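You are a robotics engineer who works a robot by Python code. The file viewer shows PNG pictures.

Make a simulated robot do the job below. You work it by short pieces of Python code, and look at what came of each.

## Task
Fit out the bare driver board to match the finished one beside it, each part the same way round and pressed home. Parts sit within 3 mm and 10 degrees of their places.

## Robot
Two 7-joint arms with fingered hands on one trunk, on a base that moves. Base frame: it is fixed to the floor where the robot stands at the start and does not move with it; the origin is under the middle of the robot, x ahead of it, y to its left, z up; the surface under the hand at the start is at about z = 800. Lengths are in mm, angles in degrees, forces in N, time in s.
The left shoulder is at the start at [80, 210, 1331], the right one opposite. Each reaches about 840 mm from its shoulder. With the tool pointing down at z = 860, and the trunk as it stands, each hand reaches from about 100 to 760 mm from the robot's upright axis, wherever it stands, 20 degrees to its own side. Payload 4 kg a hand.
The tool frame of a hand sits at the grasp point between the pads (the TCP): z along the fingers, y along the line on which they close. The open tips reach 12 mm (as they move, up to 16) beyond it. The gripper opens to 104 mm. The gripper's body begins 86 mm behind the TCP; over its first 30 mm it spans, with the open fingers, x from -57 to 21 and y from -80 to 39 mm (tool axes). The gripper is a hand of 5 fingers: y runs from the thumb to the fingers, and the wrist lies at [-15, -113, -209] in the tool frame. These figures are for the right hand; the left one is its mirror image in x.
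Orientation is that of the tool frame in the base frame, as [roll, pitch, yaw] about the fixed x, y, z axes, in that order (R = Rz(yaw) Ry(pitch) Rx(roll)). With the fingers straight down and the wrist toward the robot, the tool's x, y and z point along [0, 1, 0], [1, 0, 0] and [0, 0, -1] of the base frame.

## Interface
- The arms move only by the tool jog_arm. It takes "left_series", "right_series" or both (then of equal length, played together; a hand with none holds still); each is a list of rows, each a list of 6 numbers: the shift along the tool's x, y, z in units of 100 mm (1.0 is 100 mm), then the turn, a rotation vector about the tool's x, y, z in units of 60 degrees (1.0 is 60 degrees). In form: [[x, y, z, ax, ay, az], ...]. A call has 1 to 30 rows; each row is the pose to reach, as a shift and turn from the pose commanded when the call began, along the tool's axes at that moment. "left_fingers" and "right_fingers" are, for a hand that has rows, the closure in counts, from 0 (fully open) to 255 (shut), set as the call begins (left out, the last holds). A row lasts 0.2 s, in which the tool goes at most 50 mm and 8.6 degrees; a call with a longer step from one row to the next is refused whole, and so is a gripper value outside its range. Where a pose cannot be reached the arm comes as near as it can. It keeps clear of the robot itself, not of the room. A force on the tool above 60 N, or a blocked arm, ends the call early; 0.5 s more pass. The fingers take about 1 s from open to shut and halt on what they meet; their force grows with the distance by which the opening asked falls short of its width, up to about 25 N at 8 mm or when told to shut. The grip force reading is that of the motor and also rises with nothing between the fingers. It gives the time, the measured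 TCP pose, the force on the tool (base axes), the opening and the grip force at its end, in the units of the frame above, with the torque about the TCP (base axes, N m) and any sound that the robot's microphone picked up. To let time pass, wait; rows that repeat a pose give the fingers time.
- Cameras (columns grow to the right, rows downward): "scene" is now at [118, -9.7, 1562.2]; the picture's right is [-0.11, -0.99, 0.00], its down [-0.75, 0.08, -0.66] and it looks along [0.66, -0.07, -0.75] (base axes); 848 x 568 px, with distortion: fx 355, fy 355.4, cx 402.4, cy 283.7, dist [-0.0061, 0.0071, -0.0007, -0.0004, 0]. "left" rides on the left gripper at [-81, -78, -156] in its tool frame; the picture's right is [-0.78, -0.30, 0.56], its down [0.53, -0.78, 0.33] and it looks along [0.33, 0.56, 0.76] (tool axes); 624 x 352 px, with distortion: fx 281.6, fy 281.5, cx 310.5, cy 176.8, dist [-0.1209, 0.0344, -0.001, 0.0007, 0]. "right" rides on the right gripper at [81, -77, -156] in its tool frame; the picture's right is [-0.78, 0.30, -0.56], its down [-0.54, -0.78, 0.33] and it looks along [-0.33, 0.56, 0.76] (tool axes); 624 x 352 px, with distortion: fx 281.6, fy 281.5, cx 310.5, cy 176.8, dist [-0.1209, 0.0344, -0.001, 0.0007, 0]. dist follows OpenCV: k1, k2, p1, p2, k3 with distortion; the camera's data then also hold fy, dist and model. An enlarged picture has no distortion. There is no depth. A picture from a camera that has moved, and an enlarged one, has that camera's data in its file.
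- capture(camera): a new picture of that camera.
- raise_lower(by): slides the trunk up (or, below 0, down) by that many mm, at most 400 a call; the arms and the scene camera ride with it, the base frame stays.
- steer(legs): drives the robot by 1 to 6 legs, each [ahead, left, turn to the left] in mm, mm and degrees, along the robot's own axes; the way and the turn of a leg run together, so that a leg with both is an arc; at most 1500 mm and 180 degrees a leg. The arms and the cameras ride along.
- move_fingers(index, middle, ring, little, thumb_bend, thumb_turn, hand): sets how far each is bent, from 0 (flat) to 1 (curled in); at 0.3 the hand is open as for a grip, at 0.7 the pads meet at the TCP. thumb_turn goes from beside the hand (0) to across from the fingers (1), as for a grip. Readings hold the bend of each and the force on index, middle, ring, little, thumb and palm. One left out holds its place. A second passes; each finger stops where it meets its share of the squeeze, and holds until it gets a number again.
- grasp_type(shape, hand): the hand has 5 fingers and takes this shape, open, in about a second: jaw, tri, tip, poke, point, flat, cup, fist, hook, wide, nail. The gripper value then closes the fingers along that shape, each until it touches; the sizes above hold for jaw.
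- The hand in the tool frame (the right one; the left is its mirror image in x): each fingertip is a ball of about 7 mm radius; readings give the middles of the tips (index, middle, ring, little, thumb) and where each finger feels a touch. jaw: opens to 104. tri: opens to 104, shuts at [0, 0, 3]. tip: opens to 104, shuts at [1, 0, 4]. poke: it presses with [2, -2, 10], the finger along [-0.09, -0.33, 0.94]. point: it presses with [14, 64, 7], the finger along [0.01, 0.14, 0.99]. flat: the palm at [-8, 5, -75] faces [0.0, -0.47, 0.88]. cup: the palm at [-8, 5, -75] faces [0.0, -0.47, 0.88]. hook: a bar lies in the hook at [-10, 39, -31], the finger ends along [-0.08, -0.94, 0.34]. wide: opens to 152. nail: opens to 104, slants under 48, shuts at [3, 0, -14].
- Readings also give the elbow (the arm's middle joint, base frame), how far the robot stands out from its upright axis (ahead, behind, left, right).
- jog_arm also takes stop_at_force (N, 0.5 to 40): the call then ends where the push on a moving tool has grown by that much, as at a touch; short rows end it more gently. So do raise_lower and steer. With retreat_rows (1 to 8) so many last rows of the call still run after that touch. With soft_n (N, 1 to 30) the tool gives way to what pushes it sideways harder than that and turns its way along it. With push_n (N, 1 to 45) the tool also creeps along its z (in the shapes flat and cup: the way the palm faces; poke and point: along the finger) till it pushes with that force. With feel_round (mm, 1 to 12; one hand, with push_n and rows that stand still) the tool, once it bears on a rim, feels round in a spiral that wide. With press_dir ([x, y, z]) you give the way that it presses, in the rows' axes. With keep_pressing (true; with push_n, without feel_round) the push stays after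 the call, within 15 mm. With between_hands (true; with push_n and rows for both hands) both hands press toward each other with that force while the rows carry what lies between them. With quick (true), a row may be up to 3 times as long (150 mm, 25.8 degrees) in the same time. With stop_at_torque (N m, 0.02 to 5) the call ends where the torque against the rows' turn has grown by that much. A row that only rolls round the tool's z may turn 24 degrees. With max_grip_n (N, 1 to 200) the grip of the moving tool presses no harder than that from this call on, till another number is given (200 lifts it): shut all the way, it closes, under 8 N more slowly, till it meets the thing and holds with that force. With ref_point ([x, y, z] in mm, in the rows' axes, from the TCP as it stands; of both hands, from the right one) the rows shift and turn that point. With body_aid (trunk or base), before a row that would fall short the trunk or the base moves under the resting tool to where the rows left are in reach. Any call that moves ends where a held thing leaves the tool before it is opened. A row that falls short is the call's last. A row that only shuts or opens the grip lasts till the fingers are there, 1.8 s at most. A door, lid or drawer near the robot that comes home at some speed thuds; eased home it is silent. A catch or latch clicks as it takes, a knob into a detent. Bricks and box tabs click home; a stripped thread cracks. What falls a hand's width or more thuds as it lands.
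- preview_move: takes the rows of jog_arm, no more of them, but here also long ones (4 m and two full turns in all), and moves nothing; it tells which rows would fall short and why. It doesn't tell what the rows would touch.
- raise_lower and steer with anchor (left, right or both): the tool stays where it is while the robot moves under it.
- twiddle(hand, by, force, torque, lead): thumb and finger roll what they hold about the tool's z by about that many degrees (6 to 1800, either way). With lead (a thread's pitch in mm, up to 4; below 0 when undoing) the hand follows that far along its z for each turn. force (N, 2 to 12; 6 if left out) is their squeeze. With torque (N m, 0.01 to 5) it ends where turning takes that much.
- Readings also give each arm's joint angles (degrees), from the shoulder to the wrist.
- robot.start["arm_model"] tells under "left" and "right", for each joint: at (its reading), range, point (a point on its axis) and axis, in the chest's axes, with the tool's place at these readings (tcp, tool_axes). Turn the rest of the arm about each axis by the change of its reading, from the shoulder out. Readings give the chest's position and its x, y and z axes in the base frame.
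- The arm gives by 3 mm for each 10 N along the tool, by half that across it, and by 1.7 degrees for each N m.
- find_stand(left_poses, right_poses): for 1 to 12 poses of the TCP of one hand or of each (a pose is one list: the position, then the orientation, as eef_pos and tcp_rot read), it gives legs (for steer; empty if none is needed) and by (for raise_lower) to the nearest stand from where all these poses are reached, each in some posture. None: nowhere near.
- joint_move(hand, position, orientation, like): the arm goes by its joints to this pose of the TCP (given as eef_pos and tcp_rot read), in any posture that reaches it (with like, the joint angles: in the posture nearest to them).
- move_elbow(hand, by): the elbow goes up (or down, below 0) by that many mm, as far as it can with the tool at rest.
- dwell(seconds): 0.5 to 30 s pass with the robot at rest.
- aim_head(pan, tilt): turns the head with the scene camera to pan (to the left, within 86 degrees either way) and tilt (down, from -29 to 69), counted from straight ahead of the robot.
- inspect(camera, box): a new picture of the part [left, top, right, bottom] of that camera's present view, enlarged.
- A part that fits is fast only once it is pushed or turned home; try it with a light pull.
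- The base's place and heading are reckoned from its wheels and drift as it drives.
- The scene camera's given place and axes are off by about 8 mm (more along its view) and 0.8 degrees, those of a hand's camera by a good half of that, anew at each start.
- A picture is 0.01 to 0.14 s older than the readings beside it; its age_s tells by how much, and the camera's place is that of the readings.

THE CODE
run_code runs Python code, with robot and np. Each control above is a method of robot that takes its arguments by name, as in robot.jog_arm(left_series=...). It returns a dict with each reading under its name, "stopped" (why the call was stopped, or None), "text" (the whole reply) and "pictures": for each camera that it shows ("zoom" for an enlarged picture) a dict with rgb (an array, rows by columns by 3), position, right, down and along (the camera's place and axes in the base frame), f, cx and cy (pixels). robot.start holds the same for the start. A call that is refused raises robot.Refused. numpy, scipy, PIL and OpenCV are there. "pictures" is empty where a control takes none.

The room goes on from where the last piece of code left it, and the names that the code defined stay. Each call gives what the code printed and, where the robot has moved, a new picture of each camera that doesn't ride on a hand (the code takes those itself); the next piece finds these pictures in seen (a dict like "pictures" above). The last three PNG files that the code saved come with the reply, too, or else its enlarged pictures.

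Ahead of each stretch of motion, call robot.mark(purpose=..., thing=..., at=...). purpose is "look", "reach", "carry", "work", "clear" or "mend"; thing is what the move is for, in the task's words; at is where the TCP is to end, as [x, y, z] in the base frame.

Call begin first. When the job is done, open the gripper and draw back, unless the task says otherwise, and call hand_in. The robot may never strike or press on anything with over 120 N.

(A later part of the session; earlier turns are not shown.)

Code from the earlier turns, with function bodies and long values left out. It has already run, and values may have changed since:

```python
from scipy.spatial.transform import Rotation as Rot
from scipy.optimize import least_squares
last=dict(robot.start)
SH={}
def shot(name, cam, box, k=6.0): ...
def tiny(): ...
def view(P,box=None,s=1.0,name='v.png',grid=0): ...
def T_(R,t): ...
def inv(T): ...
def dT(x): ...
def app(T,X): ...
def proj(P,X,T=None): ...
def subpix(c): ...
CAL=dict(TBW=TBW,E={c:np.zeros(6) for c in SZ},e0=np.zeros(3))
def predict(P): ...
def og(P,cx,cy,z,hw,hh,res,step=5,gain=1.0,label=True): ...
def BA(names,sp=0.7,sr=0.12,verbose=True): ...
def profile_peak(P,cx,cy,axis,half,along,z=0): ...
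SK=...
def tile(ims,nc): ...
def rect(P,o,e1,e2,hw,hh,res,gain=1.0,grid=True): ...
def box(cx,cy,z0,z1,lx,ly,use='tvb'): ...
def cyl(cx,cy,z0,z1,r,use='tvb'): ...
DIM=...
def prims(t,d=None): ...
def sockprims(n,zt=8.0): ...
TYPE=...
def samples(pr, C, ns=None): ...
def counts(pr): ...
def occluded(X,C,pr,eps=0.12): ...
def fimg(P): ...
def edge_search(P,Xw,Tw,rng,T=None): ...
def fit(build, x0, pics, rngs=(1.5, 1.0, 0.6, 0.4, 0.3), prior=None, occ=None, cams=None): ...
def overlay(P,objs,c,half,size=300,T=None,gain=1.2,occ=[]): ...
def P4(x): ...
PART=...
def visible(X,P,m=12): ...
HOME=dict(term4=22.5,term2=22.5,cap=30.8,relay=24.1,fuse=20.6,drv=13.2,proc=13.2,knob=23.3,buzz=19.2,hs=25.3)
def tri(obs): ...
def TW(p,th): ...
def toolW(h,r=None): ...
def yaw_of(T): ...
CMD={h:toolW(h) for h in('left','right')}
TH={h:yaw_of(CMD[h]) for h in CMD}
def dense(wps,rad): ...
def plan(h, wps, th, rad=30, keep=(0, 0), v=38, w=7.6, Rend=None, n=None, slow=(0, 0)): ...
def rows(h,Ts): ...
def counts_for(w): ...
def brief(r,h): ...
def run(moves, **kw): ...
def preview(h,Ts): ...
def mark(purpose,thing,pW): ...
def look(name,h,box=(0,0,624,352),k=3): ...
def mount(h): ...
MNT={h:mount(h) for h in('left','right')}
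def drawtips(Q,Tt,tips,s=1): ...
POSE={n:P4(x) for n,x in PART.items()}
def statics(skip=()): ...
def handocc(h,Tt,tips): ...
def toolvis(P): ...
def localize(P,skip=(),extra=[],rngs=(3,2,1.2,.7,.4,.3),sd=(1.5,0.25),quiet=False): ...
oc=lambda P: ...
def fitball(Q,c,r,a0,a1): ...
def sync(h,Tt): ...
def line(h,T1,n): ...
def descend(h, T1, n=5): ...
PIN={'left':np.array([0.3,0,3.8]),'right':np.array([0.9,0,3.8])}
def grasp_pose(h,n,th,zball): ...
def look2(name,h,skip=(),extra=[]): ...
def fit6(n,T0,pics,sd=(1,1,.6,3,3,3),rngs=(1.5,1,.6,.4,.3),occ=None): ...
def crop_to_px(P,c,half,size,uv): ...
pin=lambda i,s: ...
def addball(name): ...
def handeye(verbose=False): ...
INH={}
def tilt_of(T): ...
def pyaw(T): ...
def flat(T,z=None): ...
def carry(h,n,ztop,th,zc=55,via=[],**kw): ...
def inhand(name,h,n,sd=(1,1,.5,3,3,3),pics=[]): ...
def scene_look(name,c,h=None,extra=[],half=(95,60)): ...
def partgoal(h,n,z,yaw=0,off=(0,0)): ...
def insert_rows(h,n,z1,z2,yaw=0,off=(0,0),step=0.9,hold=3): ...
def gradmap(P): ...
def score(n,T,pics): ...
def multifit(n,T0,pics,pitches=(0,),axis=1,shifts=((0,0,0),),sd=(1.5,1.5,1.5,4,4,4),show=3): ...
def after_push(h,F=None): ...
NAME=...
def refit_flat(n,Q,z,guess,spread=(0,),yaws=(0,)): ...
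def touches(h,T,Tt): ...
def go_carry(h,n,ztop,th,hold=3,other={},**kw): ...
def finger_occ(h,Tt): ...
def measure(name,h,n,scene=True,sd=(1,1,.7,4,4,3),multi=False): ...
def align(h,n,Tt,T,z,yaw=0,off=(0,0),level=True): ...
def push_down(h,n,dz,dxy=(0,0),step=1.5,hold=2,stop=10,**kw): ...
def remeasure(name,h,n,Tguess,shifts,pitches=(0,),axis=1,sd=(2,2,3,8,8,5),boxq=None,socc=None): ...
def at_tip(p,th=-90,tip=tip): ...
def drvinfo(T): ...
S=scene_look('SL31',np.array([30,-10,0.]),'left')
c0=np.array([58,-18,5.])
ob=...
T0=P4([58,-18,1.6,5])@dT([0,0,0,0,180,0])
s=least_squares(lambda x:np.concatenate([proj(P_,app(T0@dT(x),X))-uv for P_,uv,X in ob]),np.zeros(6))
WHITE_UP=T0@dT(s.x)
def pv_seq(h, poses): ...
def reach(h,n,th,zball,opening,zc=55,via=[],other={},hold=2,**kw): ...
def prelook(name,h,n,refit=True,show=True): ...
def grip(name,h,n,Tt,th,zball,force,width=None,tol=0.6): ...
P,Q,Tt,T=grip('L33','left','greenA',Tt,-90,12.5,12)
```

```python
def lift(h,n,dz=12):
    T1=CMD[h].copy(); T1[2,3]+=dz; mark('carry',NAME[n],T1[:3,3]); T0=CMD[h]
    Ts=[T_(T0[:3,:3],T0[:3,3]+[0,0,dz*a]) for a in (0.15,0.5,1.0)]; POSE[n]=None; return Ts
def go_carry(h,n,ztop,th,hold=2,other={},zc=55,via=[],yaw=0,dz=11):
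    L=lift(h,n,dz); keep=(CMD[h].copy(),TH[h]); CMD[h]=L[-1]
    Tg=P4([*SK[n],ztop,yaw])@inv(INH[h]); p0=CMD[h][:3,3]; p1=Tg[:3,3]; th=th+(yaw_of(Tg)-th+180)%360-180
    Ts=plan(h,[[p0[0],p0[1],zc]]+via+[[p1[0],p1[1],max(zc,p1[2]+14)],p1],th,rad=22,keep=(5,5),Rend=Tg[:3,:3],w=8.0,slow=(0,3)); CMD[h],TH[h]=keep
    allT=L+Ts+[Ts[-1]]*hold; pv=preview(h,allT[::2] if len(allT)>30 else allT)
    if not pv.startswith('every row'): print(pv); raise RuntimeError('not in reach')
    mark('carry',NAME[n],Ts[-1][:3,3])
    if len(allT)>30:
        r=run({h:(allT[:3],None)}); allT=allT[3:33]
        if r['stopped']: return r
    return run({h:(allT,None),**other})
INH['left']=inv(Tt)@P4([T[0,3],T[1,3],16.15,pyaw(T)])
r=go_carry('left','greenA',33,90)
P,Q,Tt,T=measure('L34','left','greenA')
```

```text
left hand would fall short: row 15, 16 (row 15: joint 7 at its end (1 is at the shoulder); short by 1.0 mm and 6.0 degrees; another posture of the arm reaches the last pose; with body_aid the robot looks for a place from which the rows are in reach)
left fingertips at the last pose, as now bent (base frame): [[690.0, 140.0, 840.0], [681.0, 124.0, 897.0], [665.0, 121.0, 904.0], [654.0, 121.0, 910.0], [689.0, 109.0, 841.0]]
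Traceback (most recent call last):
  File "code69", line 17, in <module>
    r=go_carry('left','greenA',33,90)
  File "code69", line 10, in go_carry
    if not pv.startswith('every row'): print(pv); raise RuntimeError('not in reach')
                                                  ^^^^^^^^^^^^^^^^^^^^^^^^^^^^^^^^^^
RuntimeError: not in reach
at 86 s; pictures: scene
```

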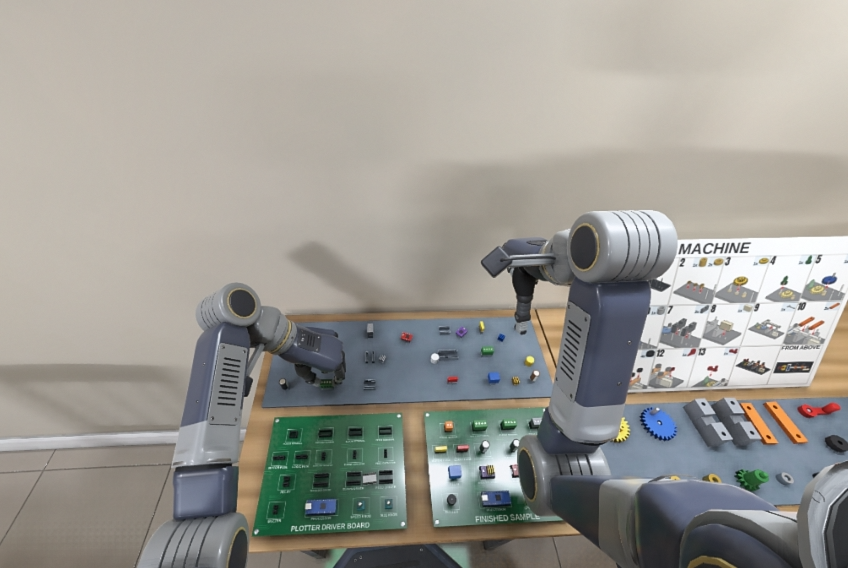

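```python
def pv_path(h,wps,th,keep):
    L=lift(h,'greenA',11); k=(CMD[h].copy(),TH[h]); CMD[h]=L[-1]; Ts=plan(h,wps,th,rad=22,keep=keep,w=8.0); CMD[h],TH[h]=k
    e=Ts[-1].copy(); e[2,3]-=14; A=(L+Ts); A=A[2:] if len(A)>29 else A; return len(L+Ts),preview(h,(A+[e])[-30:]).split('\n')[0][:200]
p0=CMD['left'][:3,3]
for s in [(-20,55),(32,55)]:
    for th in (91.5,-268.5):
        for keep in [(5,5),(5,70),(60,5)]:
            print(s,th,keep,pv_path('left',[[p0[0],p0[1],55],[*s,55],[*s,33]],th,keep))
tiny()
```

```text
(-20, 55) 91.5 (5, 5) (29, 'every row is in reach')
(-20, 55) 91.5 (5, 70) (31, 'left hand would fall short: row 26, 27, 28, 29, 30 (row 26: joint 7 at its end (1 is at the shoulder); short by 1.0 mm and 26.0 degrees; another posture of the arm reaches the last pose; with body_aid')
(-20, 55) 91.5 (60, 5) (30, 'every row is in reach')
(-20, 55) -268.5 (5, 5) (29, 'left hand would fall short: row 28, 29, 30 (row 28: joint 7 at its end (1 is at the shoulder); short by 5.0 mm and 5.0 degrees; another posture of the arm reaches the last pose; with body_aid the robo')
(-20, 55) -268.5 (5, 70) (30, 'left hand would fall short: row 22, 23, 24, 25, 26, 27, 28, 29 (row 22: joint 7 at its end (1 is at the shoulder); short by 3.0 mm and 9.0 degrees; another posture of the arm reaches the last pose; wi')
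(-20, 55) -268.5 (60, 5) (30, 'left hand would fall short: row 27, 28, 29 (row 27: joint 7 at its end (1 is at the shoulder); short by 3.0 mm and 5.0 degrees; another posture of the arm reaches the last pose; with body_aid the robo')
(32, 55) 91.5 (5, 5) (29, 'left hand would fall short: row 28, 29, 30 (row 28: joint 7 at its end (1 is at the shoulder); short by 2.0 mm and 6.0 degrees; another posture of the arm reaches the last pose; with body_aid the robo')
(32, 55) 91.5 (5, 70) (31, 'left hand would fall short: row 26, 27, 28, 29, 30 (row 26: joint 7 at its end (1 is at the shoulder); short by 2.0 mm and 23.0 degrees; another posture of the arm reaches the last pose; with body_aid')
(32, 55) 91.5 (60, 5) (30, 'left hand would fall short: row 27, 28, 29 (row 27: joint 7 at its end (1 is at the shoulder); short by 2.0 mm and 7.0 degrees; another posture of the arm reaches the last pose; with body_aid the robo')
(32, 55) -268.5 (5, 5) (29, 'left hand would fall short: row 28, 29, 30 (row 28: joint 7 at its end (1 is at the shoulder); short by 6.0 mm and 6.0 degrees; another posture of the arm reaches the last pose; with body_aid the robo')
(32, 55) -268.5 (5, 70) (30, 'left hand would fall short: row 22, 23, 24, 25, 26, 27, 28, 29 (row 22: joint 7 at its end (1 is at the shoulder); short by 2.0 mm and 4.0 degrees; another posture of the arm reaches the last pose; wi')
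(32, 55) -268.5 (60, 5) (30, 'left hand would fall short: row 27, 28, 29 (row 27: joint 7 at its end (1 is at the shoulder); short by 3.0 mm and 5.0 degrees; another posture of the arm reaches the last pose; with body_aid the robo')
at 86 s; pictures: scene, t.png
```

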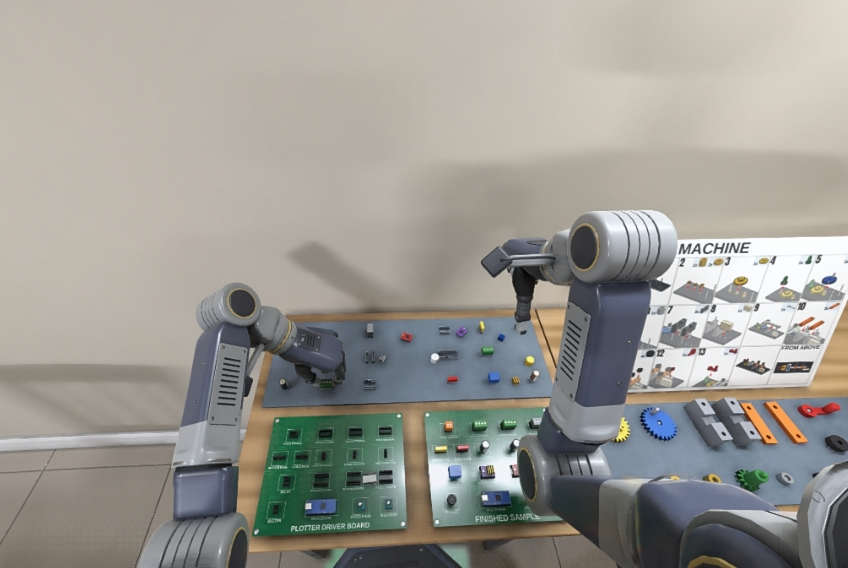

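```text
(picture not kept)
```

```python
def go_carry(h,n,ztop,th,hold=2,other={},zc=55,via=[],yaw=0,dz=11,keep=(5,5)):
    L=lift(h,n,dz); k=(CMD[h].copy(),TH[h]); CMD[h]=L[-1]
    Tg=P4([*SK[n],ztop,yaw])@inv(INH[h]); p0=CMD[h][:3,3]; p1=Tg[:3,3]; th=th+(yaw_of(Tg)-th+180)%360-180
    Ts=plan(h,[[p0[0],p0[1],zc]]+via+[[p1[0],p1[1],max(zc,p1[2]+14)],p1],th,rad=22,keep=keep,Rend=Tg[:3,:3],w=8.0,slow=(0,3)); CMD[h],TH[h]=k
    allT=L+Ts+[Ts[-1]]*hold; pv=preview(h,(L+Ts)[-30:])
    if not pv.startswith('every row'): print(pv); raise RuntimeError('not in reach')
    mark('carry',NAME[n],Ts[-1][:3,3])
    if len(allT)>30:
        r=run({h:(allT[:3],None)}); allT=allT[3:33]
        if r['stopped']: return r
    return run({h:(allT,None),**other})
r=go_carry('left','greenA',33,90,keep=(60,5))
P,Q,Tt,T=measure('L34','left','greenA',scene=False)
```

```text
t 86.6 stop None | W [-24.07 148.08  26.97] th -89.9 d [-0.23  2.59 -0.03] F [0.2, -0.8, -0.1] w 15.8 g 11.7 ff [11.1, 0.1, 0.1, 0.0, 11.2, 0.0] q [-0.0, 23.0, -2.0, 82.0, 39.0, -104.0, -82.0]
   >> ["left joints allow a turn about the tool's z of: [130.0, -270.0]"]
t 93.2 stop None | W [-22.76  53.84  33.8 ] th 92.0 d [-1.04  0.35  0.99] F [0.3, -0.6, 0.3] w 15.8 g 12.3 ff [11.4, 0.1, 0.0, 0.1, 11.3, 0.0] q [-89.0, 26.0, 61.0, 93.0, -62.0, -115.0, 97.0]
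   >> ["left joints allow a turn about the tool's z of: [170.0, -110.0]"]
L34 objs 8 labels 2 inl 0.78 vs predicted [-0.18  0.52 -0.34 -0.02  0.1  -0.  ] sd [0.53 0.4  0.2  0.11 0.13 0.07]
  tool by vision [-22.08  55.05  32.51] 92.07 tilt [-0.11  0.04] vs cmd [-0.35  1.56 -0.31]
  in-hand change [-0.97  0.74  0.18  4.03 -1.92  2.52] sd [0.24 0.26 0.5  0.49 0.69 0.41] inl 0.81 n 119
  part W [-21.33  57.3   32.88] off socket [-1.33  2.3 ] yaw 2.6 tilt [-1.86 -4.26]
   touch in part [-10.01  -0.54  -4.37] tip [-14.91  -0.49  -4.39]
   touch in part [11.72 -1.11 -3.85] tip [15.81 -1.38 -4.19]
at 93 s; pictures: scene, v.png
```

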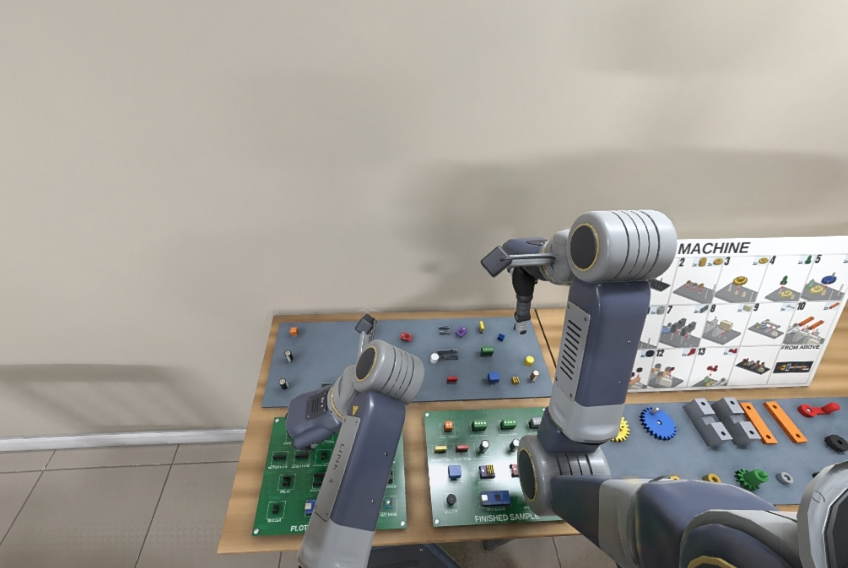

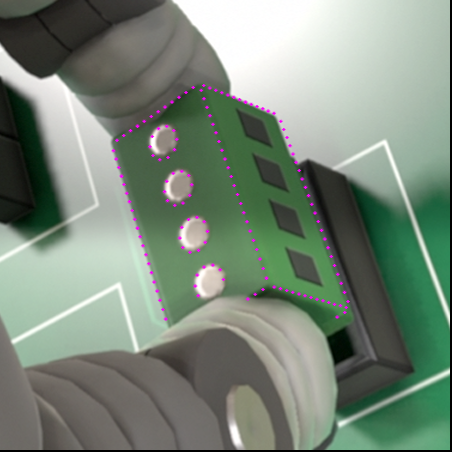

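```python
T2=multifit('greenA',Tt@INH['left'],[Q],pitches=(0,4,8),axis=0,shifts=((0,0,0),(-1,.7,0)),sd=(1,1,.4,4,4,3),show=3)
view(tile([overlay(Q,[],T[:3,3]-[0,0,9],20,size=620,gain=1.0),overlay(Q,[(T2,prims('term4')),(P4([*SK['greenA'],0,0]),sockprims('greenA',8.2))],T[:3,3]-[0,0,9],20,size=620,gain=1.0,occ=Q['occ'])],2));
```

```text
cand [ 91.1 145. ] [-21.34  57.31  32.91] yaw 2.8 tilt [-2.15 -4.34]
   cand [ 90.9 145. ] [-21.32  57.33  32.95] yaw 2.8 tilt [-2.16 -4.34]
   cand [ 90.8 145. ] [-21.35  57.29  32.88] yaw 2.8 tilt [-2.12 -4.35]
at 93 s; pictures: v.png
```

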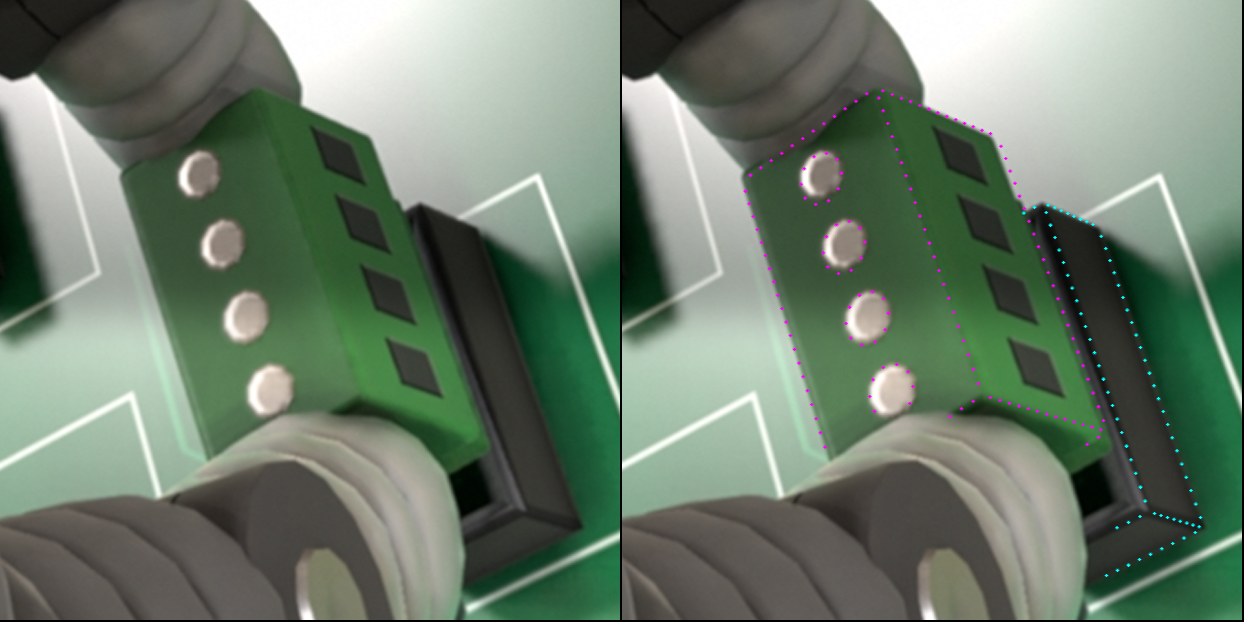

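```python
r=align('left','greenA',Tt,T2,31.3)
P,Q,Tt,T=measure('L35','left','greenA',scene=False,sd=(.7,.7,.3,3,3,3))
```

```text
t 94.3 stop None | W [-20.87  54.01  29.8 ] th 89.5 d [ 0.    1.25 -1.3 ] F [-0.1, 0.0, -0.2] w 15.7 g 12.7 ff [11.4, 0.0, 0.1, 0.1, 11.4, 0.2] q [-91.0, 32.0, 68.0, 90.0, -70.0, -111.0, 92.0]
   >> ["left joints allow a turn about the tool's z of: [150.0, -110.0]"]
L35 objs 8 labels 3 inl 0.76 vs predicted [-0.36  0.97 -0.47  0.01  0.05  0.08] sd [0.27 0.32 0.18 0.09 0.07 0.05]
  tool by vision [-20.38  52.65  30.99] 89.32 tilt [-2.45 -3.97] vs cmd [ 0.49 -0.1  -0.1 ]
  in-hand change [ 0.31  0.11  0.09  1.23 -0.82 -1.82] sd [0.16 0.17 0.26 0.51 0.61 0.41] inl 0.85 n 122
  part W [-19.2   55.01  31.3 ] off socket [0.8  0.01] yaw -1.6 tilt [-0.84 -1.44]
   touch in part [-11.79  -0.69  -4.33] tip [-15.28  -1.15  -4.19]
   touch in part [10.63 -1.74 -3.25] tip [17.18 -1.3  -4.16]
at 94 s; pictures: scene, v.png
```

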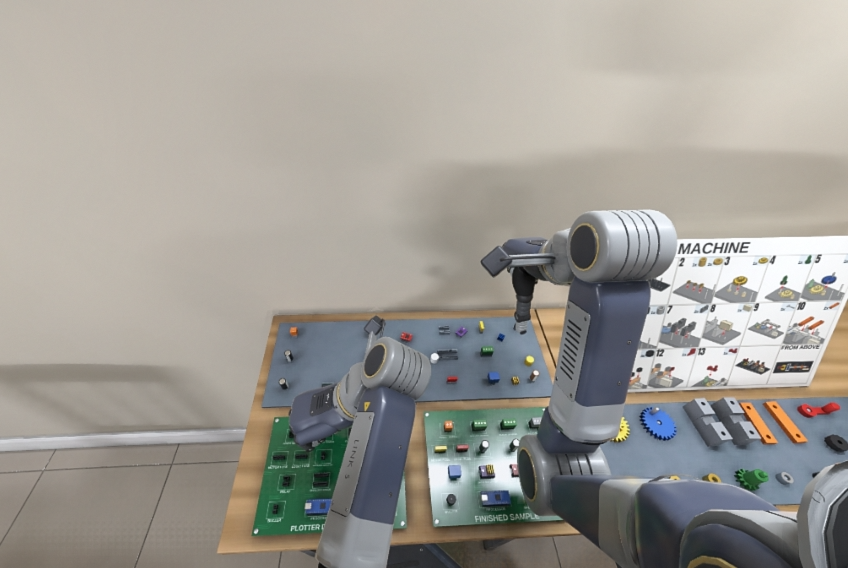

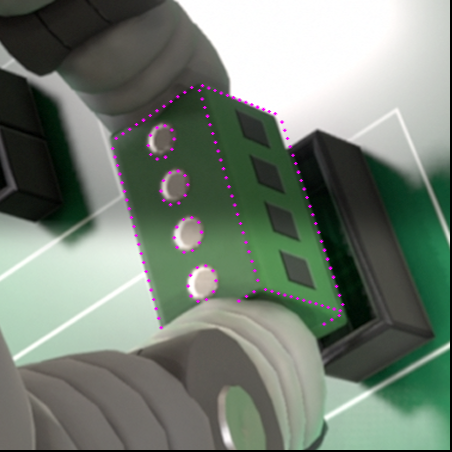

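```python
def push(h,n,dzs,dxy=(0,0),**kw):
    T0=CMD[h].copy(); Ts=[T_(T0[:3,:3],T0[:3,3]+[dxy[0],dxy[1],-d]) for d in dzs]; mark('work',NAME[n],Ts[-1][:3,3])
    r=run({h:(Ts,kw.pop('fingers',None))},**kw); print('   tips',r[h+'_fingertips'][0],r[h+'_fingertips'][4],'mean F',r.get(h+'_mean force')); return r
INH['left']=inv(Tt)@T
r=push('left','greenA',[0.3,0.8,2.5,5,7.5],(-0.8,-0.3))
P,Q,Tt,T=measure('L36','left','greenA',scene=False,sd=(.7,.7,1.5,3,3,3))
```

```text
t 95.6 stop None | W [-22.18  52.99  26.8 ] th 89.3 d [-0.51  0.53  3.2 ] F [0.7, -0.8, 8.6] w 15.5 g 12.1 ff [12.2, 0.2, 0.0, 0.0, 12.4, 0.0] q [-91.0, 31.0, 68.0, 90.0, -69.0, -111.0, 92.0]
   >> ["left joints allow a turn about the tool's z of: [150.0, -110.0]"]
   tips [-1.9, 13.9, 4.6] [-1.7, -17.2, 3.7] mean F None
L36 objs 8 labels 2 inl 0.75 vs predicted [ 0.19  0.19 -1.19 -0.01  0.04  0.1 ] sd [0.48 0.36 0.19 0.1  0.13 0.06]
  tool by vision [-21.59  52.44  26.77] 89.38 tilt [-2.46 -3.87] vs cmd [ 0.08 -0.01  3.17]
  in-hand change [-0.31 -0.08  0.07  0.14  1.42  1.36] sd [0.3  0.34 0.51 0.47 0.62 0.42] inl 0.88 n 128
  part W [-20.73  54.73  27.14] off socket [-0.73 -0.27] yaw -0.1 tilt [ 0.59 -1.71]
   touch in part [-10.57  -0.33  -4.41] tip [-14.88  -0.73  -4.63]
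   touch in part [12.46 -0.72 -3.91] tip [16.23 -1.13 -4.7 ]
at 96 s; pictures: scene, v.png
```

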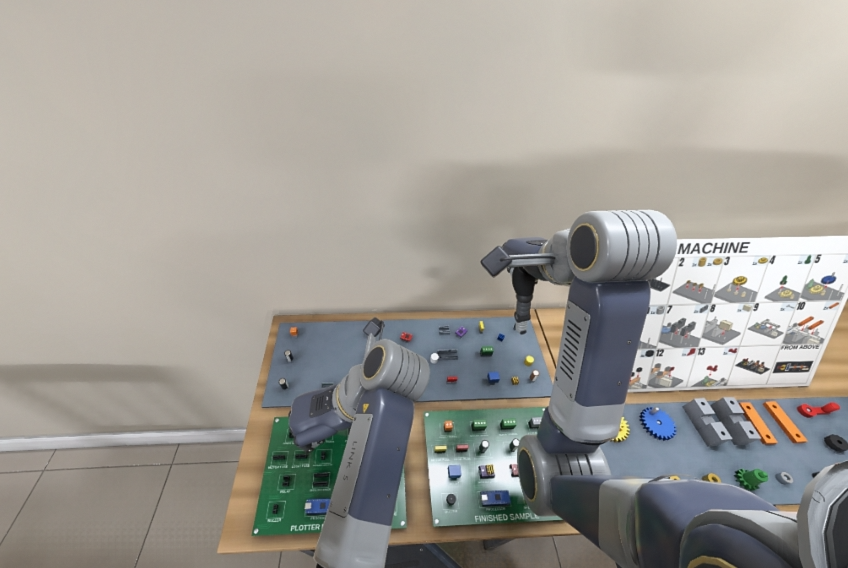

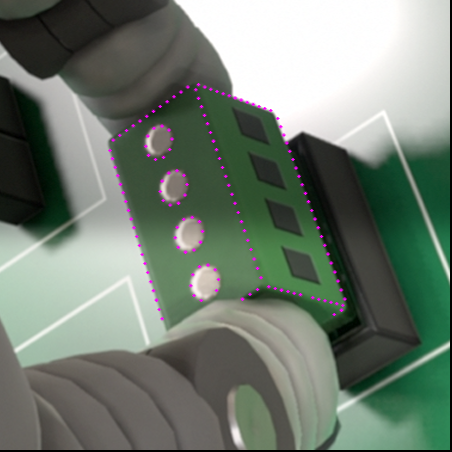

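```python
INH['left']=inv(Tt)@T
r=push('left','greenA',[2,4,6,8,8])
P,Q,Tt,T=measure('L37','left','greenA',scene=False,sd=(.7,.7,1.5,3,3,3))
```

```text
t 96.8 stop None | W [-20.91  52.19  20.  ] th 88.9 d [ 0.76 -0.27  4.41] F [0.6, -0.1, 14.2] w 16.0 g 12.0 ff [13.7, 0.1, 0.1, 0.0, 14.1, 0.0] q [-92.0, 30.0, 69.0, 89.0, -68.0, -110.0, 93.0]
   >> ["left joints allow a turn about the tool's z of: [160.0, -110.0]", 'heard: snap']
   tips [-1.4, 13.6, 4.2] [-1.9, -18.1, 3.6] mean F None
L37 objs 8 labels 2 inl 0.76 vs predicted [ 0.56 -0.26 -0.95  0.03  0.06  0.  ] sd [0.47 0.34 0.18 0.1  0.13 0.06]
  tool by vision [-21.14  51.87  19.79] 89.01 tilt [-2.65 -3.94] vs cmd [ 0.53 -0.59  4.19]
  in-hand change [-0.24 -0.22  1.19  2.34 -1.19 -0.5 ] sd [0.28 0.31 0.49 0.41 0.58 0.4 ] inl 0.89 n 139
  part W [-20.5   53.89  21.34] off socket [-0.5  -1.11] yaw -1.1 tilt [-0.48 -3.95]
   touch in part [-11.33  -1.02  -5.24] tip [-14.43  -1.31  -5.04]
   touch in part [10.99 -0.52 -5.37] tip [17.26 -0.8  -6.17]
at 97 s; pictures: scene, v.png
```

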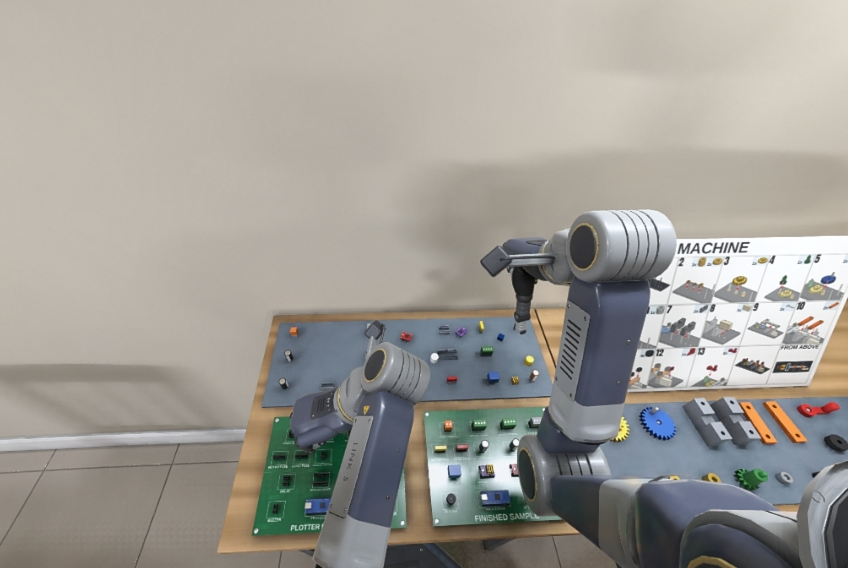

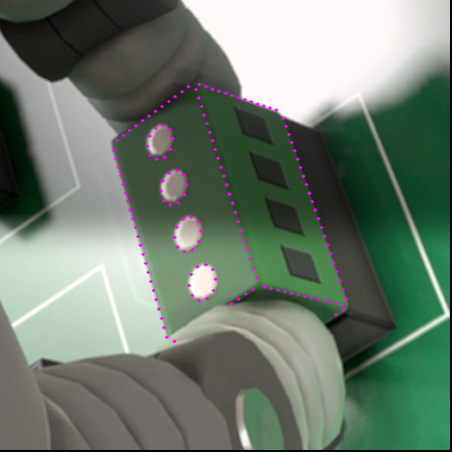

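```python
def release(h,n,opening,Fz=None,up=16):
    Fz=last[h+'_force'][2] if Fz is None else Fz; T0=CMD[h].copy(); d=max(0,0.32*Fz)
    Ts=[T_(T0[:3,:3],T0[:3,3]+[0,0,z]) for z in (d,d+0.5,d+up*0.35,d+up)]; mark('clear',NAME[n],Ts[-1][:3,3])
    POSE[n]=P4([*SK[n],HOME[TYPE[n]],0]); return run({h:(Ts,counts_for(opening))})
r=release('left','greenA',32)
r=reach('left','orange',PART['orange'][3]+90,12.6,25)
P,Q,Tt=prelook('L38','left','orange')
S=scene_look('S38',np.array([0,0,0.]),'left'); S['occ']=[]
for n in ['greenA','proc']:
    T_n,x,info=fit6(n,POSE[n],[S],sd=(.3,.3,1,3,3,3)); print(n,T_n[:3,3],pyaw(T_n),tilt_of(T_n),info['inl'])
```

```text
t 98.1 stop None | W [-21.64  52.44  35.4 ] th 88.8 d [ 0.03 -0.02 -0.74] F [0.4, 0.2, -0.1] w 34.5 g 0.0 ff [0.1, 0.0, 0.0, 0.1, 0.0, 0.0] q [-92.0, 33.0, 70.0, 91.0, -72.0, -110.0, 90.0]
   >> ["left joints allow a turn about the tool's z of: [150.0, -110.0]"]
t 102.4 stop None | W [-105.93  266.27   14.77] th 1.8 d [-0.15 -0.14 -1.33] F [0.0, -0.3, -0.1] w 24.3 g 0.1 ff [0.1, 0.0, 0.0, 0.1, 0.1, 0.0] q [-46.0, 33.0, 62.0, 83.0, -16.0, -64.0, -22.0]
   >> ["left joints allow a turn about the tool's z of: [120.0, -130.0]"]
L38 objs 4 labels 0 inl 0.70 vs predicted [-0.58 -0.27 -0.47  0.02 -0.01 -0.03] sd [0.65 0.67 0.4  0.19 0.18 0.17]
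  tool by vision [-105.7   266.74   16.18] 1.80 tilt [ 0.22 -0.17] vs cmd [0.08 0.33 0.08]
  refit d [ 0.03 -0.   -1.37] inl 0.85 n 126
  pinch centre in part [-0.32  0.06 -3.77] tips [0.2, 18.6, 4.2] [0.2, -20.0, 2.8]
S38 objs 11 labels 10 inl 0.83 vs predicted [ 0.5   0.02 -0.42  0.02 -0.02  0.03] sd [1.   1.05 0.47 0.1  0.07 0.05]
greenA [-20.13  54.81  22.14] -0.9890958188982439 [-0.61 -0.57] 0.9072484530371682
proc [-15.07 -55.94  13.74] 0.4416721083532775 [-0.12  0.25] 0.25354432240254143
at 102 s; pictures: scene, v.png
```

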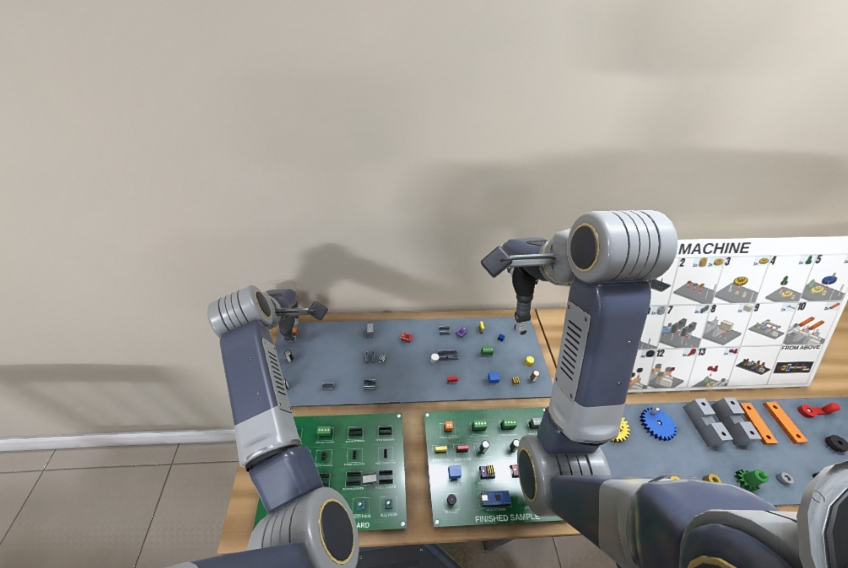

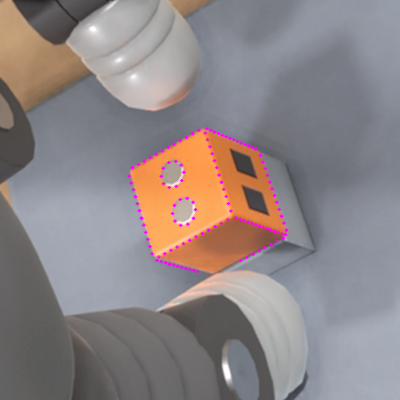

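```python
P,Q,Tt,T=grip('L39','left','orange',Tt,yaw_of(Tt),12.6,12,tol=0.8)
INH['left']=inv(Tt)@P4([T[0,3],T[1,3],16.4,pyaw(T)])
r=go_carry('left','orange',32.5,90,keep=(30,5))
P,Q,Tt,T=measure('L40','left','orange',scene=False,sd=(1,1,.4,4,4,4))
```

```text
t 103.9 stop None | W [-105.69  265.79   14.27] th 1.8 d [ 0.01 -0.96 -1.91] F [0.1, -0.1, 0.2] w 7.5 g 12.3 ff [10.8, 0.0, 0.0, 0.0, 11.6, 0.0] q [-46.0, 33.0, 62.0, 83.0, -16.0, -64.0, -21.0]
   >> ["left joints allow a turn about the tool's z of: [120.0, -130.0]"]
L39 objs 3 labels 0 inl 0.60 vs predicted [-0.64 -0.15 -0.46  0.01  0.07  0.09] sd [0.66 0.75 0.67 0.2  0.2  0.21]
  tool by vision [-105.37  266.25   15.54] 1.70 tilt [ 0.21 -0.28] vs cmd [ 0.33 -0.5  -0.64]
  moved [ 1.   -0.33 -0.03  0.52 -0.28 -2.18] inl 0.76 n 39
   touch in part [-9.2   1.04 -3.39] tip [-13.05   0.1   -5.29]
   touch in part [ 3.2   1.4  -5.09] tip [ 8.3   1.51 -4.09]
  in hand [ 0.32 -2.22 -0.89]
t 108.5 stop None | W [-77.65  53.62  31.06] th 93.3 d [-0.42 -1.57 -0.58] F [-0.9, -0.2, 0.2] w 8.0 g 11.8 ff [11.0, 0.1, 0.1, 0.0, 11.1, 0.0] q [-96.0, 32.0, 84.0, 100.0, -70.0, -102.0, 87.0]
   >> ["left joints allow a turn about the tool's z of: [180.0, -130.0]"]
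L40 objs 11 labels 1 inl 0.74 vs predicted [ 0.19  0.87 -0.9   0.01  0.13  0.04] sd [0.42 0.43 0.21 0.12 0.12 0.05]
  tool by vision [-76.66  53.38  30.93] 93.23 tilt [-0.09  0.66] vs cmd [ 0.57 -1.81 -0.71]
  in-hand change [ 0.53 -0.27 -0.01  4.71 -4.41  0.99] sd [0.24 0.22 0.37 0.8  1.67 2.29] inl 0.77 n 38
  part W [-73.9   52.9   31.76] off socket [ 1.1 -2.1] yaw 0.5 tilt [-4.02 -5.15]
   touch in part [-10.14   0.71  -3.18] tip [-13.92   0.25  -4.27]
   touch in part [ 2.25  0.95 -5.11] tip [ 6.87  0.87 -5.14]
at 109 s; pictures: scene, v.png
```

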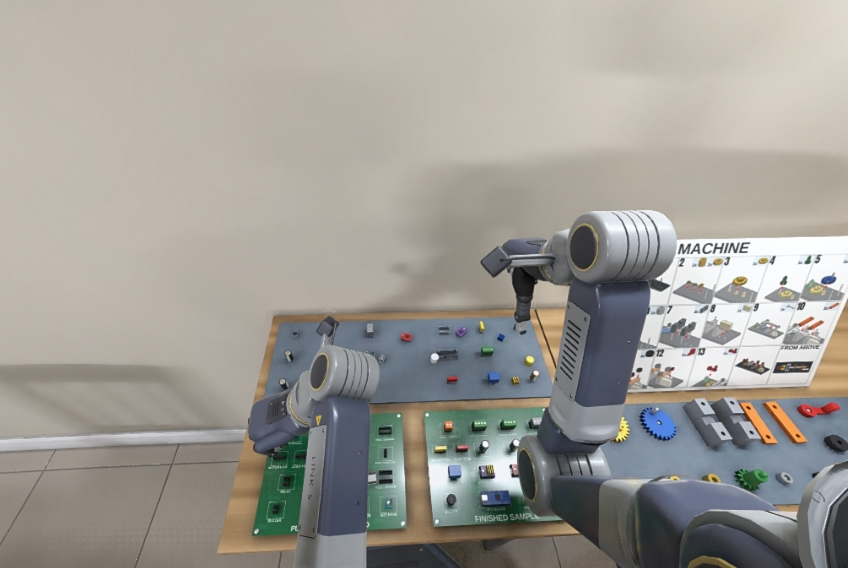

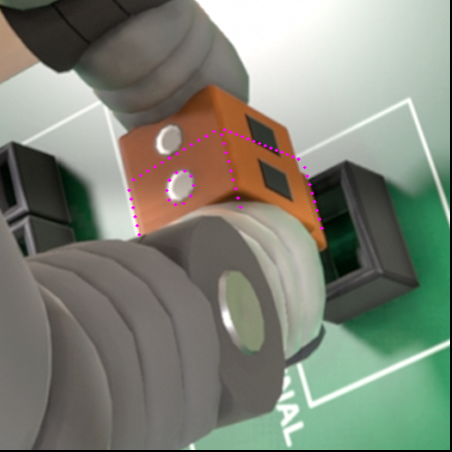

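```python
Qg=SH['L32z']; Tg=P4(PART['greenA']); Qo=SH['L38z']; To=P4(PART['orange'])
DIM['term4'].update(hz=-8.5,hw=3.1,hh=3.4,sz=0.3,sr=1.65); DIM['term2'].update(hz=-8.5,hw=3.1,hh=3.4,sz=0.3,sr=1.65)
_prims0=prims
def prims(t,d=None):
    d=d or DIM[t]
    if t in('term4','term2'):
        xs=[-7.62,-2.54,2.54,7.62] if t=='term4' else [-2.54,2.54]
        return [box(0,0,-d['h'],0,d['lx'],d['ly'])]+[cyl(x,0,0,d['sz'],d['sr'],'t') for x in xs]+[box(x,d['ly']/2+0.06,d['hz']-d['hh']/2,d['hz']+d['hh']/2,d['hw'],0.02) for x in xs]
    return _prims0(t,d)
a=rect(Qg,app(Tg,[0,5.9,-7]),-Tg[:3,0],Tg[:3,2],13,9,0.05); b=rect(Qo,app(To,[0,6,-7]),-To[:3,0],To[:3,2],9,9,0.05)
for t,n,pics in [('term4','greenA',[Qg,Qg,SH['S0'],SH['S1'],SH['L1']]),('term2','orange',[Qo,Qo,SH['S0'],SH['S1'],SH['L1']])]:
    dk=list(DIM[t]); x0=np.r_[PART[n],[DIM[t][k] for k in dk]]
    x,info=fit(lambda x:[(P4(x),prims(t,dict(zip(dk,x[4:]))))],x0,pics,rngs=(1,.8,.6,.4,.3),prior=lambda x:(x-x0)/1,occ=lambda P:P.get('occ',[]) if P['cam']!='scene' and P['name'][-1]=='z' else []); print(n,x[:4],dict(zip(dk,x[4:].round(2))),info['inl']); DIM[t]=dict(zip(dk,x[4:].round(2).tolist()))
def touch_init(h,T,Tt):
    tc=last.get(h+'_touch')
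    if not tc or tc[0] is None or tc[4] is None: return T
    y=(tc[0][1]+tc[4][1])/2; M=inv(Tt)@T; M[1,3]=y; return Tt@M
Q['occ']=[(Tt,handocc('left',Tt,last['left_fingertips'])[0][1][21:42])]
T=multifit('orange',touch_init('left',Tt@INH['left'],Tt),[Q],pitches=(0,4),axis=0,shifts=((0,0,0),(-1,0,0),(1,0,0)),sd=(1,1,.4,4,4,4)); touches('left',T,Tt); print(inv(Tt)@T)
view(tile([a,b,overlay(Q,[(T,prims('term2'))],T[:3,3]-[0,0,7],20,size=450,occ=Q['occ'])],3));
```

```text
greenA [-25.19 145.14  15.92 180.13] {'lx': np.float64(22.09), 'ly': np.float64(11.7), 'h': np.float64(13.32), 'hz': np.float64(-7.27), 'hw': np.float64(3.11), 'hh': np.float64(4.94), 'sz': np.float64(0.49), 'sr': np.float64(1.65)} 0.9214358206187935
orange [-105.46  265.25   16.02  -89.62] {'lx': np.float64(12.0), 'ly': np.float64(11.75), 'h': np.float64(13.61), 'hz': np.float64(-7.62), 'hw': np.float64(3.03), 'hh': np.float64(4.91), 'sz': np.float64(0.28), 'sr': np.float64(1.66)} 0.9096169863397315
   cand [100.5 137. ] [-78.93  53.16  31.74] yaw 3.0 tilt [-7.4 -1.5]
   cand [100.3 136. ] [-78.95  53.13  31.69] yaw 3.0 tilt [-7.4  -1.54]
   cand [100. 136.] [-78.95  53.12  31.68] yaw 3.0 tilt [-7.39 -1.54]
   touch in part [-5.28  0.84 -3.15] tip [-9.13  0.62 -4.05]
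   touch in part [ 6.98  0.66 -5.78] tip [11.58  0.37 -6.08]
[[ 0.   -1.    0.01  0.08]
 [-0.99 -0.    0.13  2.28]
 [-0.13 -0.01 -0.99 -0.81]
 [ 0.    0.    0.    1.  ]]
at 109 s; pictures: v.png
```

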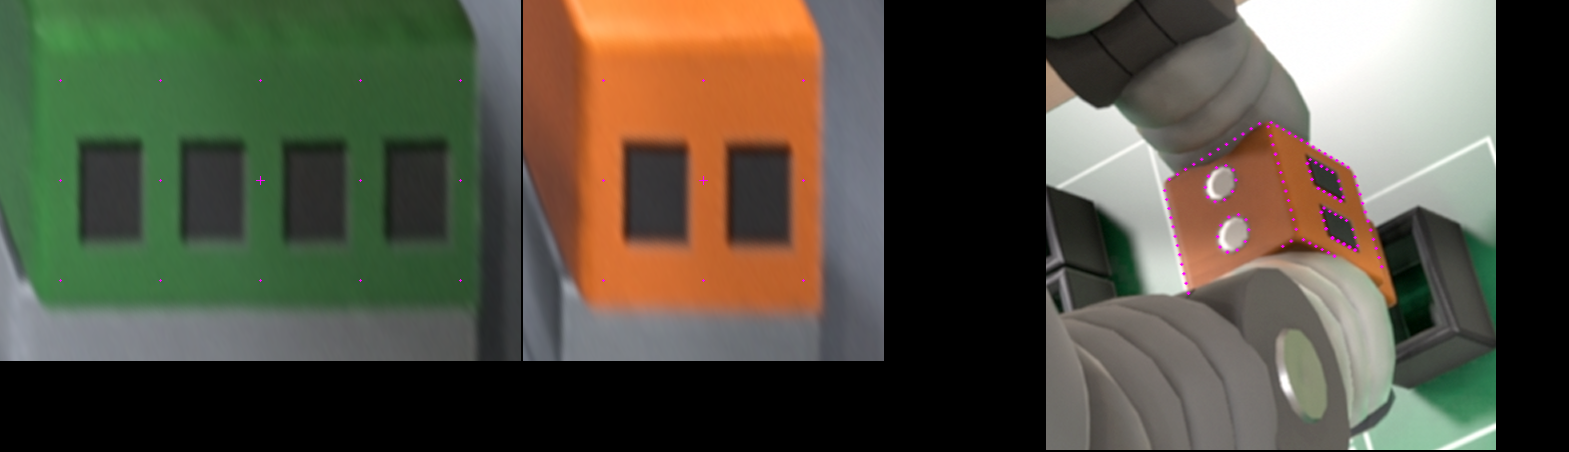

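```python
def thumb_occ(h,Tt): return [(Tt,handocc(h,Tt,last[h+'_fingertips'])[0][1][21:42])]
def grow(pr,m=1.5): return [(p[0],p[1]-m,p[2]+m,p[3]) if p[0]=='box' else (p[0],p[1],(p[2][0]-m,p[2][1]+m,p[2][2]+m),p[3]) for p in pr]
def measure(name,h,n,scene=False,sd=(1,1,.4,4,4,4),wide=False,size=420):
    Tp0=predict(shot('tmp',h,(300,200,340,230),6)); del SH['tmp']; t=TYPE[n]
    P,Q,Tt=look2(name,h,extra=[(Tp0@inv(MNT[h]@dT(CAL['E'][h]))@INH[h],grow(prims(t)))]); Q['occ']=thumb_occ(h,Tt); T0=Tt@INH[h]; c=[]
    inits=[T0,touch_init(h,T0,Tt)]
    if wide:
        for d in([1,0,0,0,0,0],[-1,0,0,0,0,0],[0,1.5,0,0,0,0],[0,-1.5,0,0,0,0],[0,0,0,5,0,0],[0,0,0,-5,0,0],[0,0,0,0,5,0],[0,0,0,0,-5,0]):
            M=inv(Tt)@inits[1]; M2=T_(dT(d)[:3,:3]@M[:3,:3],M[:3,3]+d[:3]); inits.append(Tt@M2)
    for Ti in inits:
        T,x,info=fit6(n,Ti,[Q],sd=np.array(sd)*[1.5,1.5,1,2,2,2],rngs=(2,1.3,.8,.5)); T[2,3]=T[2,3]; T,x,info=fit6(n,T,[Q],sd=sd,rngs=(.6,.4,.3)); c.append((score(n,T,[Q]),T))
    c.sort(key=lambda o:-o[0][0]); T=c[0][1]; ims=[]
    # the height in the hand is known from the grasp: slide along the line of sight to meet it
    C=Q['T'][:3,3]; dz=T[2,3]-T0[2,3]
    if sd[2]<1 and abs(dz)>0.05:
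        Ti=T.copy(); Ti[:3,3]-=(T[:3,3]-C)*dz/(T[2,3]-C[2]); T,x,info=fit6(n,Ti,[Q],sd=sd,rngs=(.5,.4,.3))
    print('  mono',T[:3,3],'off',T[:2,3]-SK[n],'yaw %.1f'%pyaw(T),'tilt',tilt_of(T),'score',np.round(c[0][0]),'in hand',(inv(Tt)@T)[:3,3],'was',INH[h][:3,3])
    if scene:
        S=scene_look('S'+name,np.array([np.clip(T[0,3],-30,40),np.clip(T[1,3],-10,10),0.]),h,extra=[(T,prims(t))]); S['occ']=finger_occ(h,Tt)
        T2,x,info=fit6(n,T,[Q,S],rngs=(1,.6,.5,.4,.3),sd=(1,1,1,3,3,3)); sc=score(n,T2,[S]); print('  stereo',T2[:3,3],'off',T2[:2,3]-SK[n],'yaw %.1f'%pyaw(T2),'tilt',tilt_of(T2),'scene score',np.round(sc))
        if sc[0]>0.3*sc[1]: T=T2
        ims=[overlay(S,[(T,prims(t))],T[:3,3]-[0,0,5],22,size=size,occ=S['occ'])]
    ims=[overlay(Q,[(T,prims(t))],T[:3,3]-[0,0,8],22,size=size,occ=Q['occ'])]+ims
    view(tile(ims,len(ims))); touches(h,T,Tt); print('  foot off',app(T,[0,0,-FOOT[t]])-[*SK[n],0]); return P,Q,Tt,T
FOOT=dict(term4=20.3,term2=20.3,cap=28.5,relay=21.8,fuse=18.3,drv=10.8,proc=10.8,knob=14.5,buzz=16.9,hs=11)
def align(h,n,Tt,T,z,yaw=0,off=(0,0),nrow=3):
    sync(h,Tt); INH[h]=inv(Tt)@T; A=partgoal(h,n,z,yaw,off); mark('carry',NAME[n],A[:3,3])
    k=max(nrow,int(np.ceil(np.degrees(Rot.from_matrix(Tt[:3,:3].T@A[:3,:3]).magnitude())/3.5))+1); Ts=descend(h,A,k)+[A]*2; pv=preview(h,Ts)
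    if not pv.startswith('every row'): print(pv); raise RuntimeError('not in reach')
    return run({h:(Ts,None)})
r=align('left','orange',Tt,T,31.3)
P,Q,Tt,T=measure('L41','left','orange')
```

```text
t 109.8 stop None | W [-73.23  55.91  30.16] th 90.2 d [-0.38  0.83 -0.04] F [0.4, -0.4, -0.1] w 8.0 g 11.9 ff [10.9, 0.1, 0.1, 0.0, 11.0, 0.0] q [-97.0, 31.0, 80.0, 95.0, -76.0, -103.0, 89.0]
   >> ["left joints allow a turn about the tool's z of: [160.0, -110.0]"]
L41 objs 10 labels 1 inl 0.74 vs predicted [ 0.29  0.14 -1.59  0.03  0.11 -0.04] sd [0.43 0.39 0.19 0.11 0.12 0.05]
  tool by vision [-73.64  55.55  29.82] 90.13 tilt [-7.14 -0.55] vs cmd [-0.79  0.47 -0.38]
  mono [-75.84  55.51  30.84] off [-0.84  0.51] yaw -0.1 tilt [-0.54  0.61] score [102. 136.] in hand [ 0.04  2.31 -0.73] was [ 0.08  2.28 -0.81]
   touch in part [-4.99  1.32 -3.39] tip [-9.1   0.61 -3.95]
   touch in part [ 6.88  1.28 -5.1 ] tip [11.6   0.4  -6.04]
  foot off [-0.65  0.29 10.54]
at 110 s; pictures: scene, v.png
```

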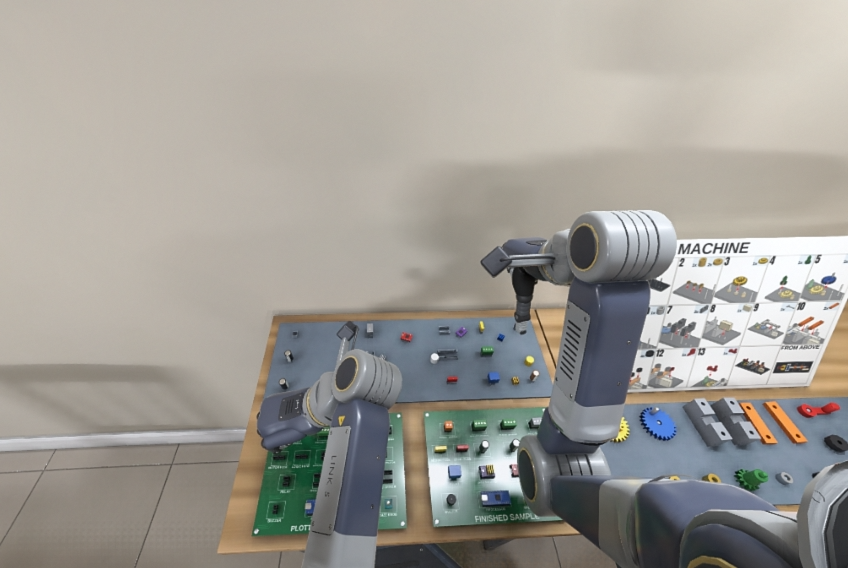

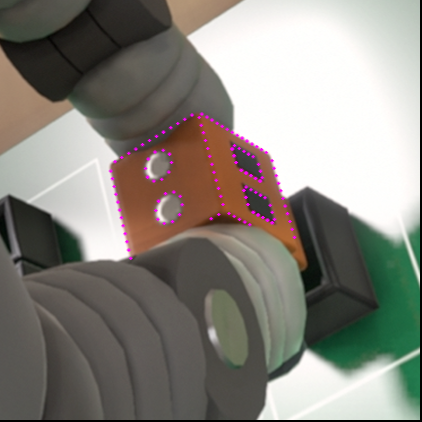

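```python
INH['left']=inv(Tt)@T
r=push('left','orange',[0.3,1,3,5.5,8,10.5,12.8,14.5,14.5],(0.45,-0.2),stop_at_force=19)
P,Q,Tt,T=measure('L42','left','orange',sd=(.7,.7,1.5,3,3,3))
```

```text
t 112.0 stop None | W [-73.2   56.81  19.56] th 90.2 d [-0.8   1.93  3.86] F [-0.6, -0.4, 9.8] w 9.4 g 11.9 ff [12.3, 0.0, 0.0, 0.1, 13.3, 0.0] q [-97.0, 30.0, 81.0, 93.0, -75.0, -102.0, 91.0]
   >> ["left joints allow a turn about the tool's z of: [170.0, -110.0]", 'heard: snap']
   tips [-0.9, 11.9, 3.7] [-0.3, -8.7, 1.4] mean F None
L42 objs 9 labels 1 inl 0.72 vs predicted [-1.06  0.1  -2.2   0.08  0.12 -0.03] sd [0.43 0.4  0.2  0.12 0.13 0.06]
  tool by vision [-72.64  55.91  19.61] 90.17 tilt [-7.36 -0.4 ] vs cmd [-0.25  1.03  3.91]
  mono [-75.87  55.9   22.1 ] off [-0.87  0.9 ] yaw 0.3 tilt [-0.54  4.39] score [ 95. 121.] in hand [ 0.01  3.52 -2.06] was [ 0.04  2.31 -0.73]
   touch in part [-4.82  1.02 -4.27] tip [-9.09  1.24 -4.47]
   touch in part [ 6.48  1.11 -5.74] tip [11.63  0.66 -5.07]
  foot off [-0.67 -0.65  1.86]
at 112 s; pictures: scene, v.png
```

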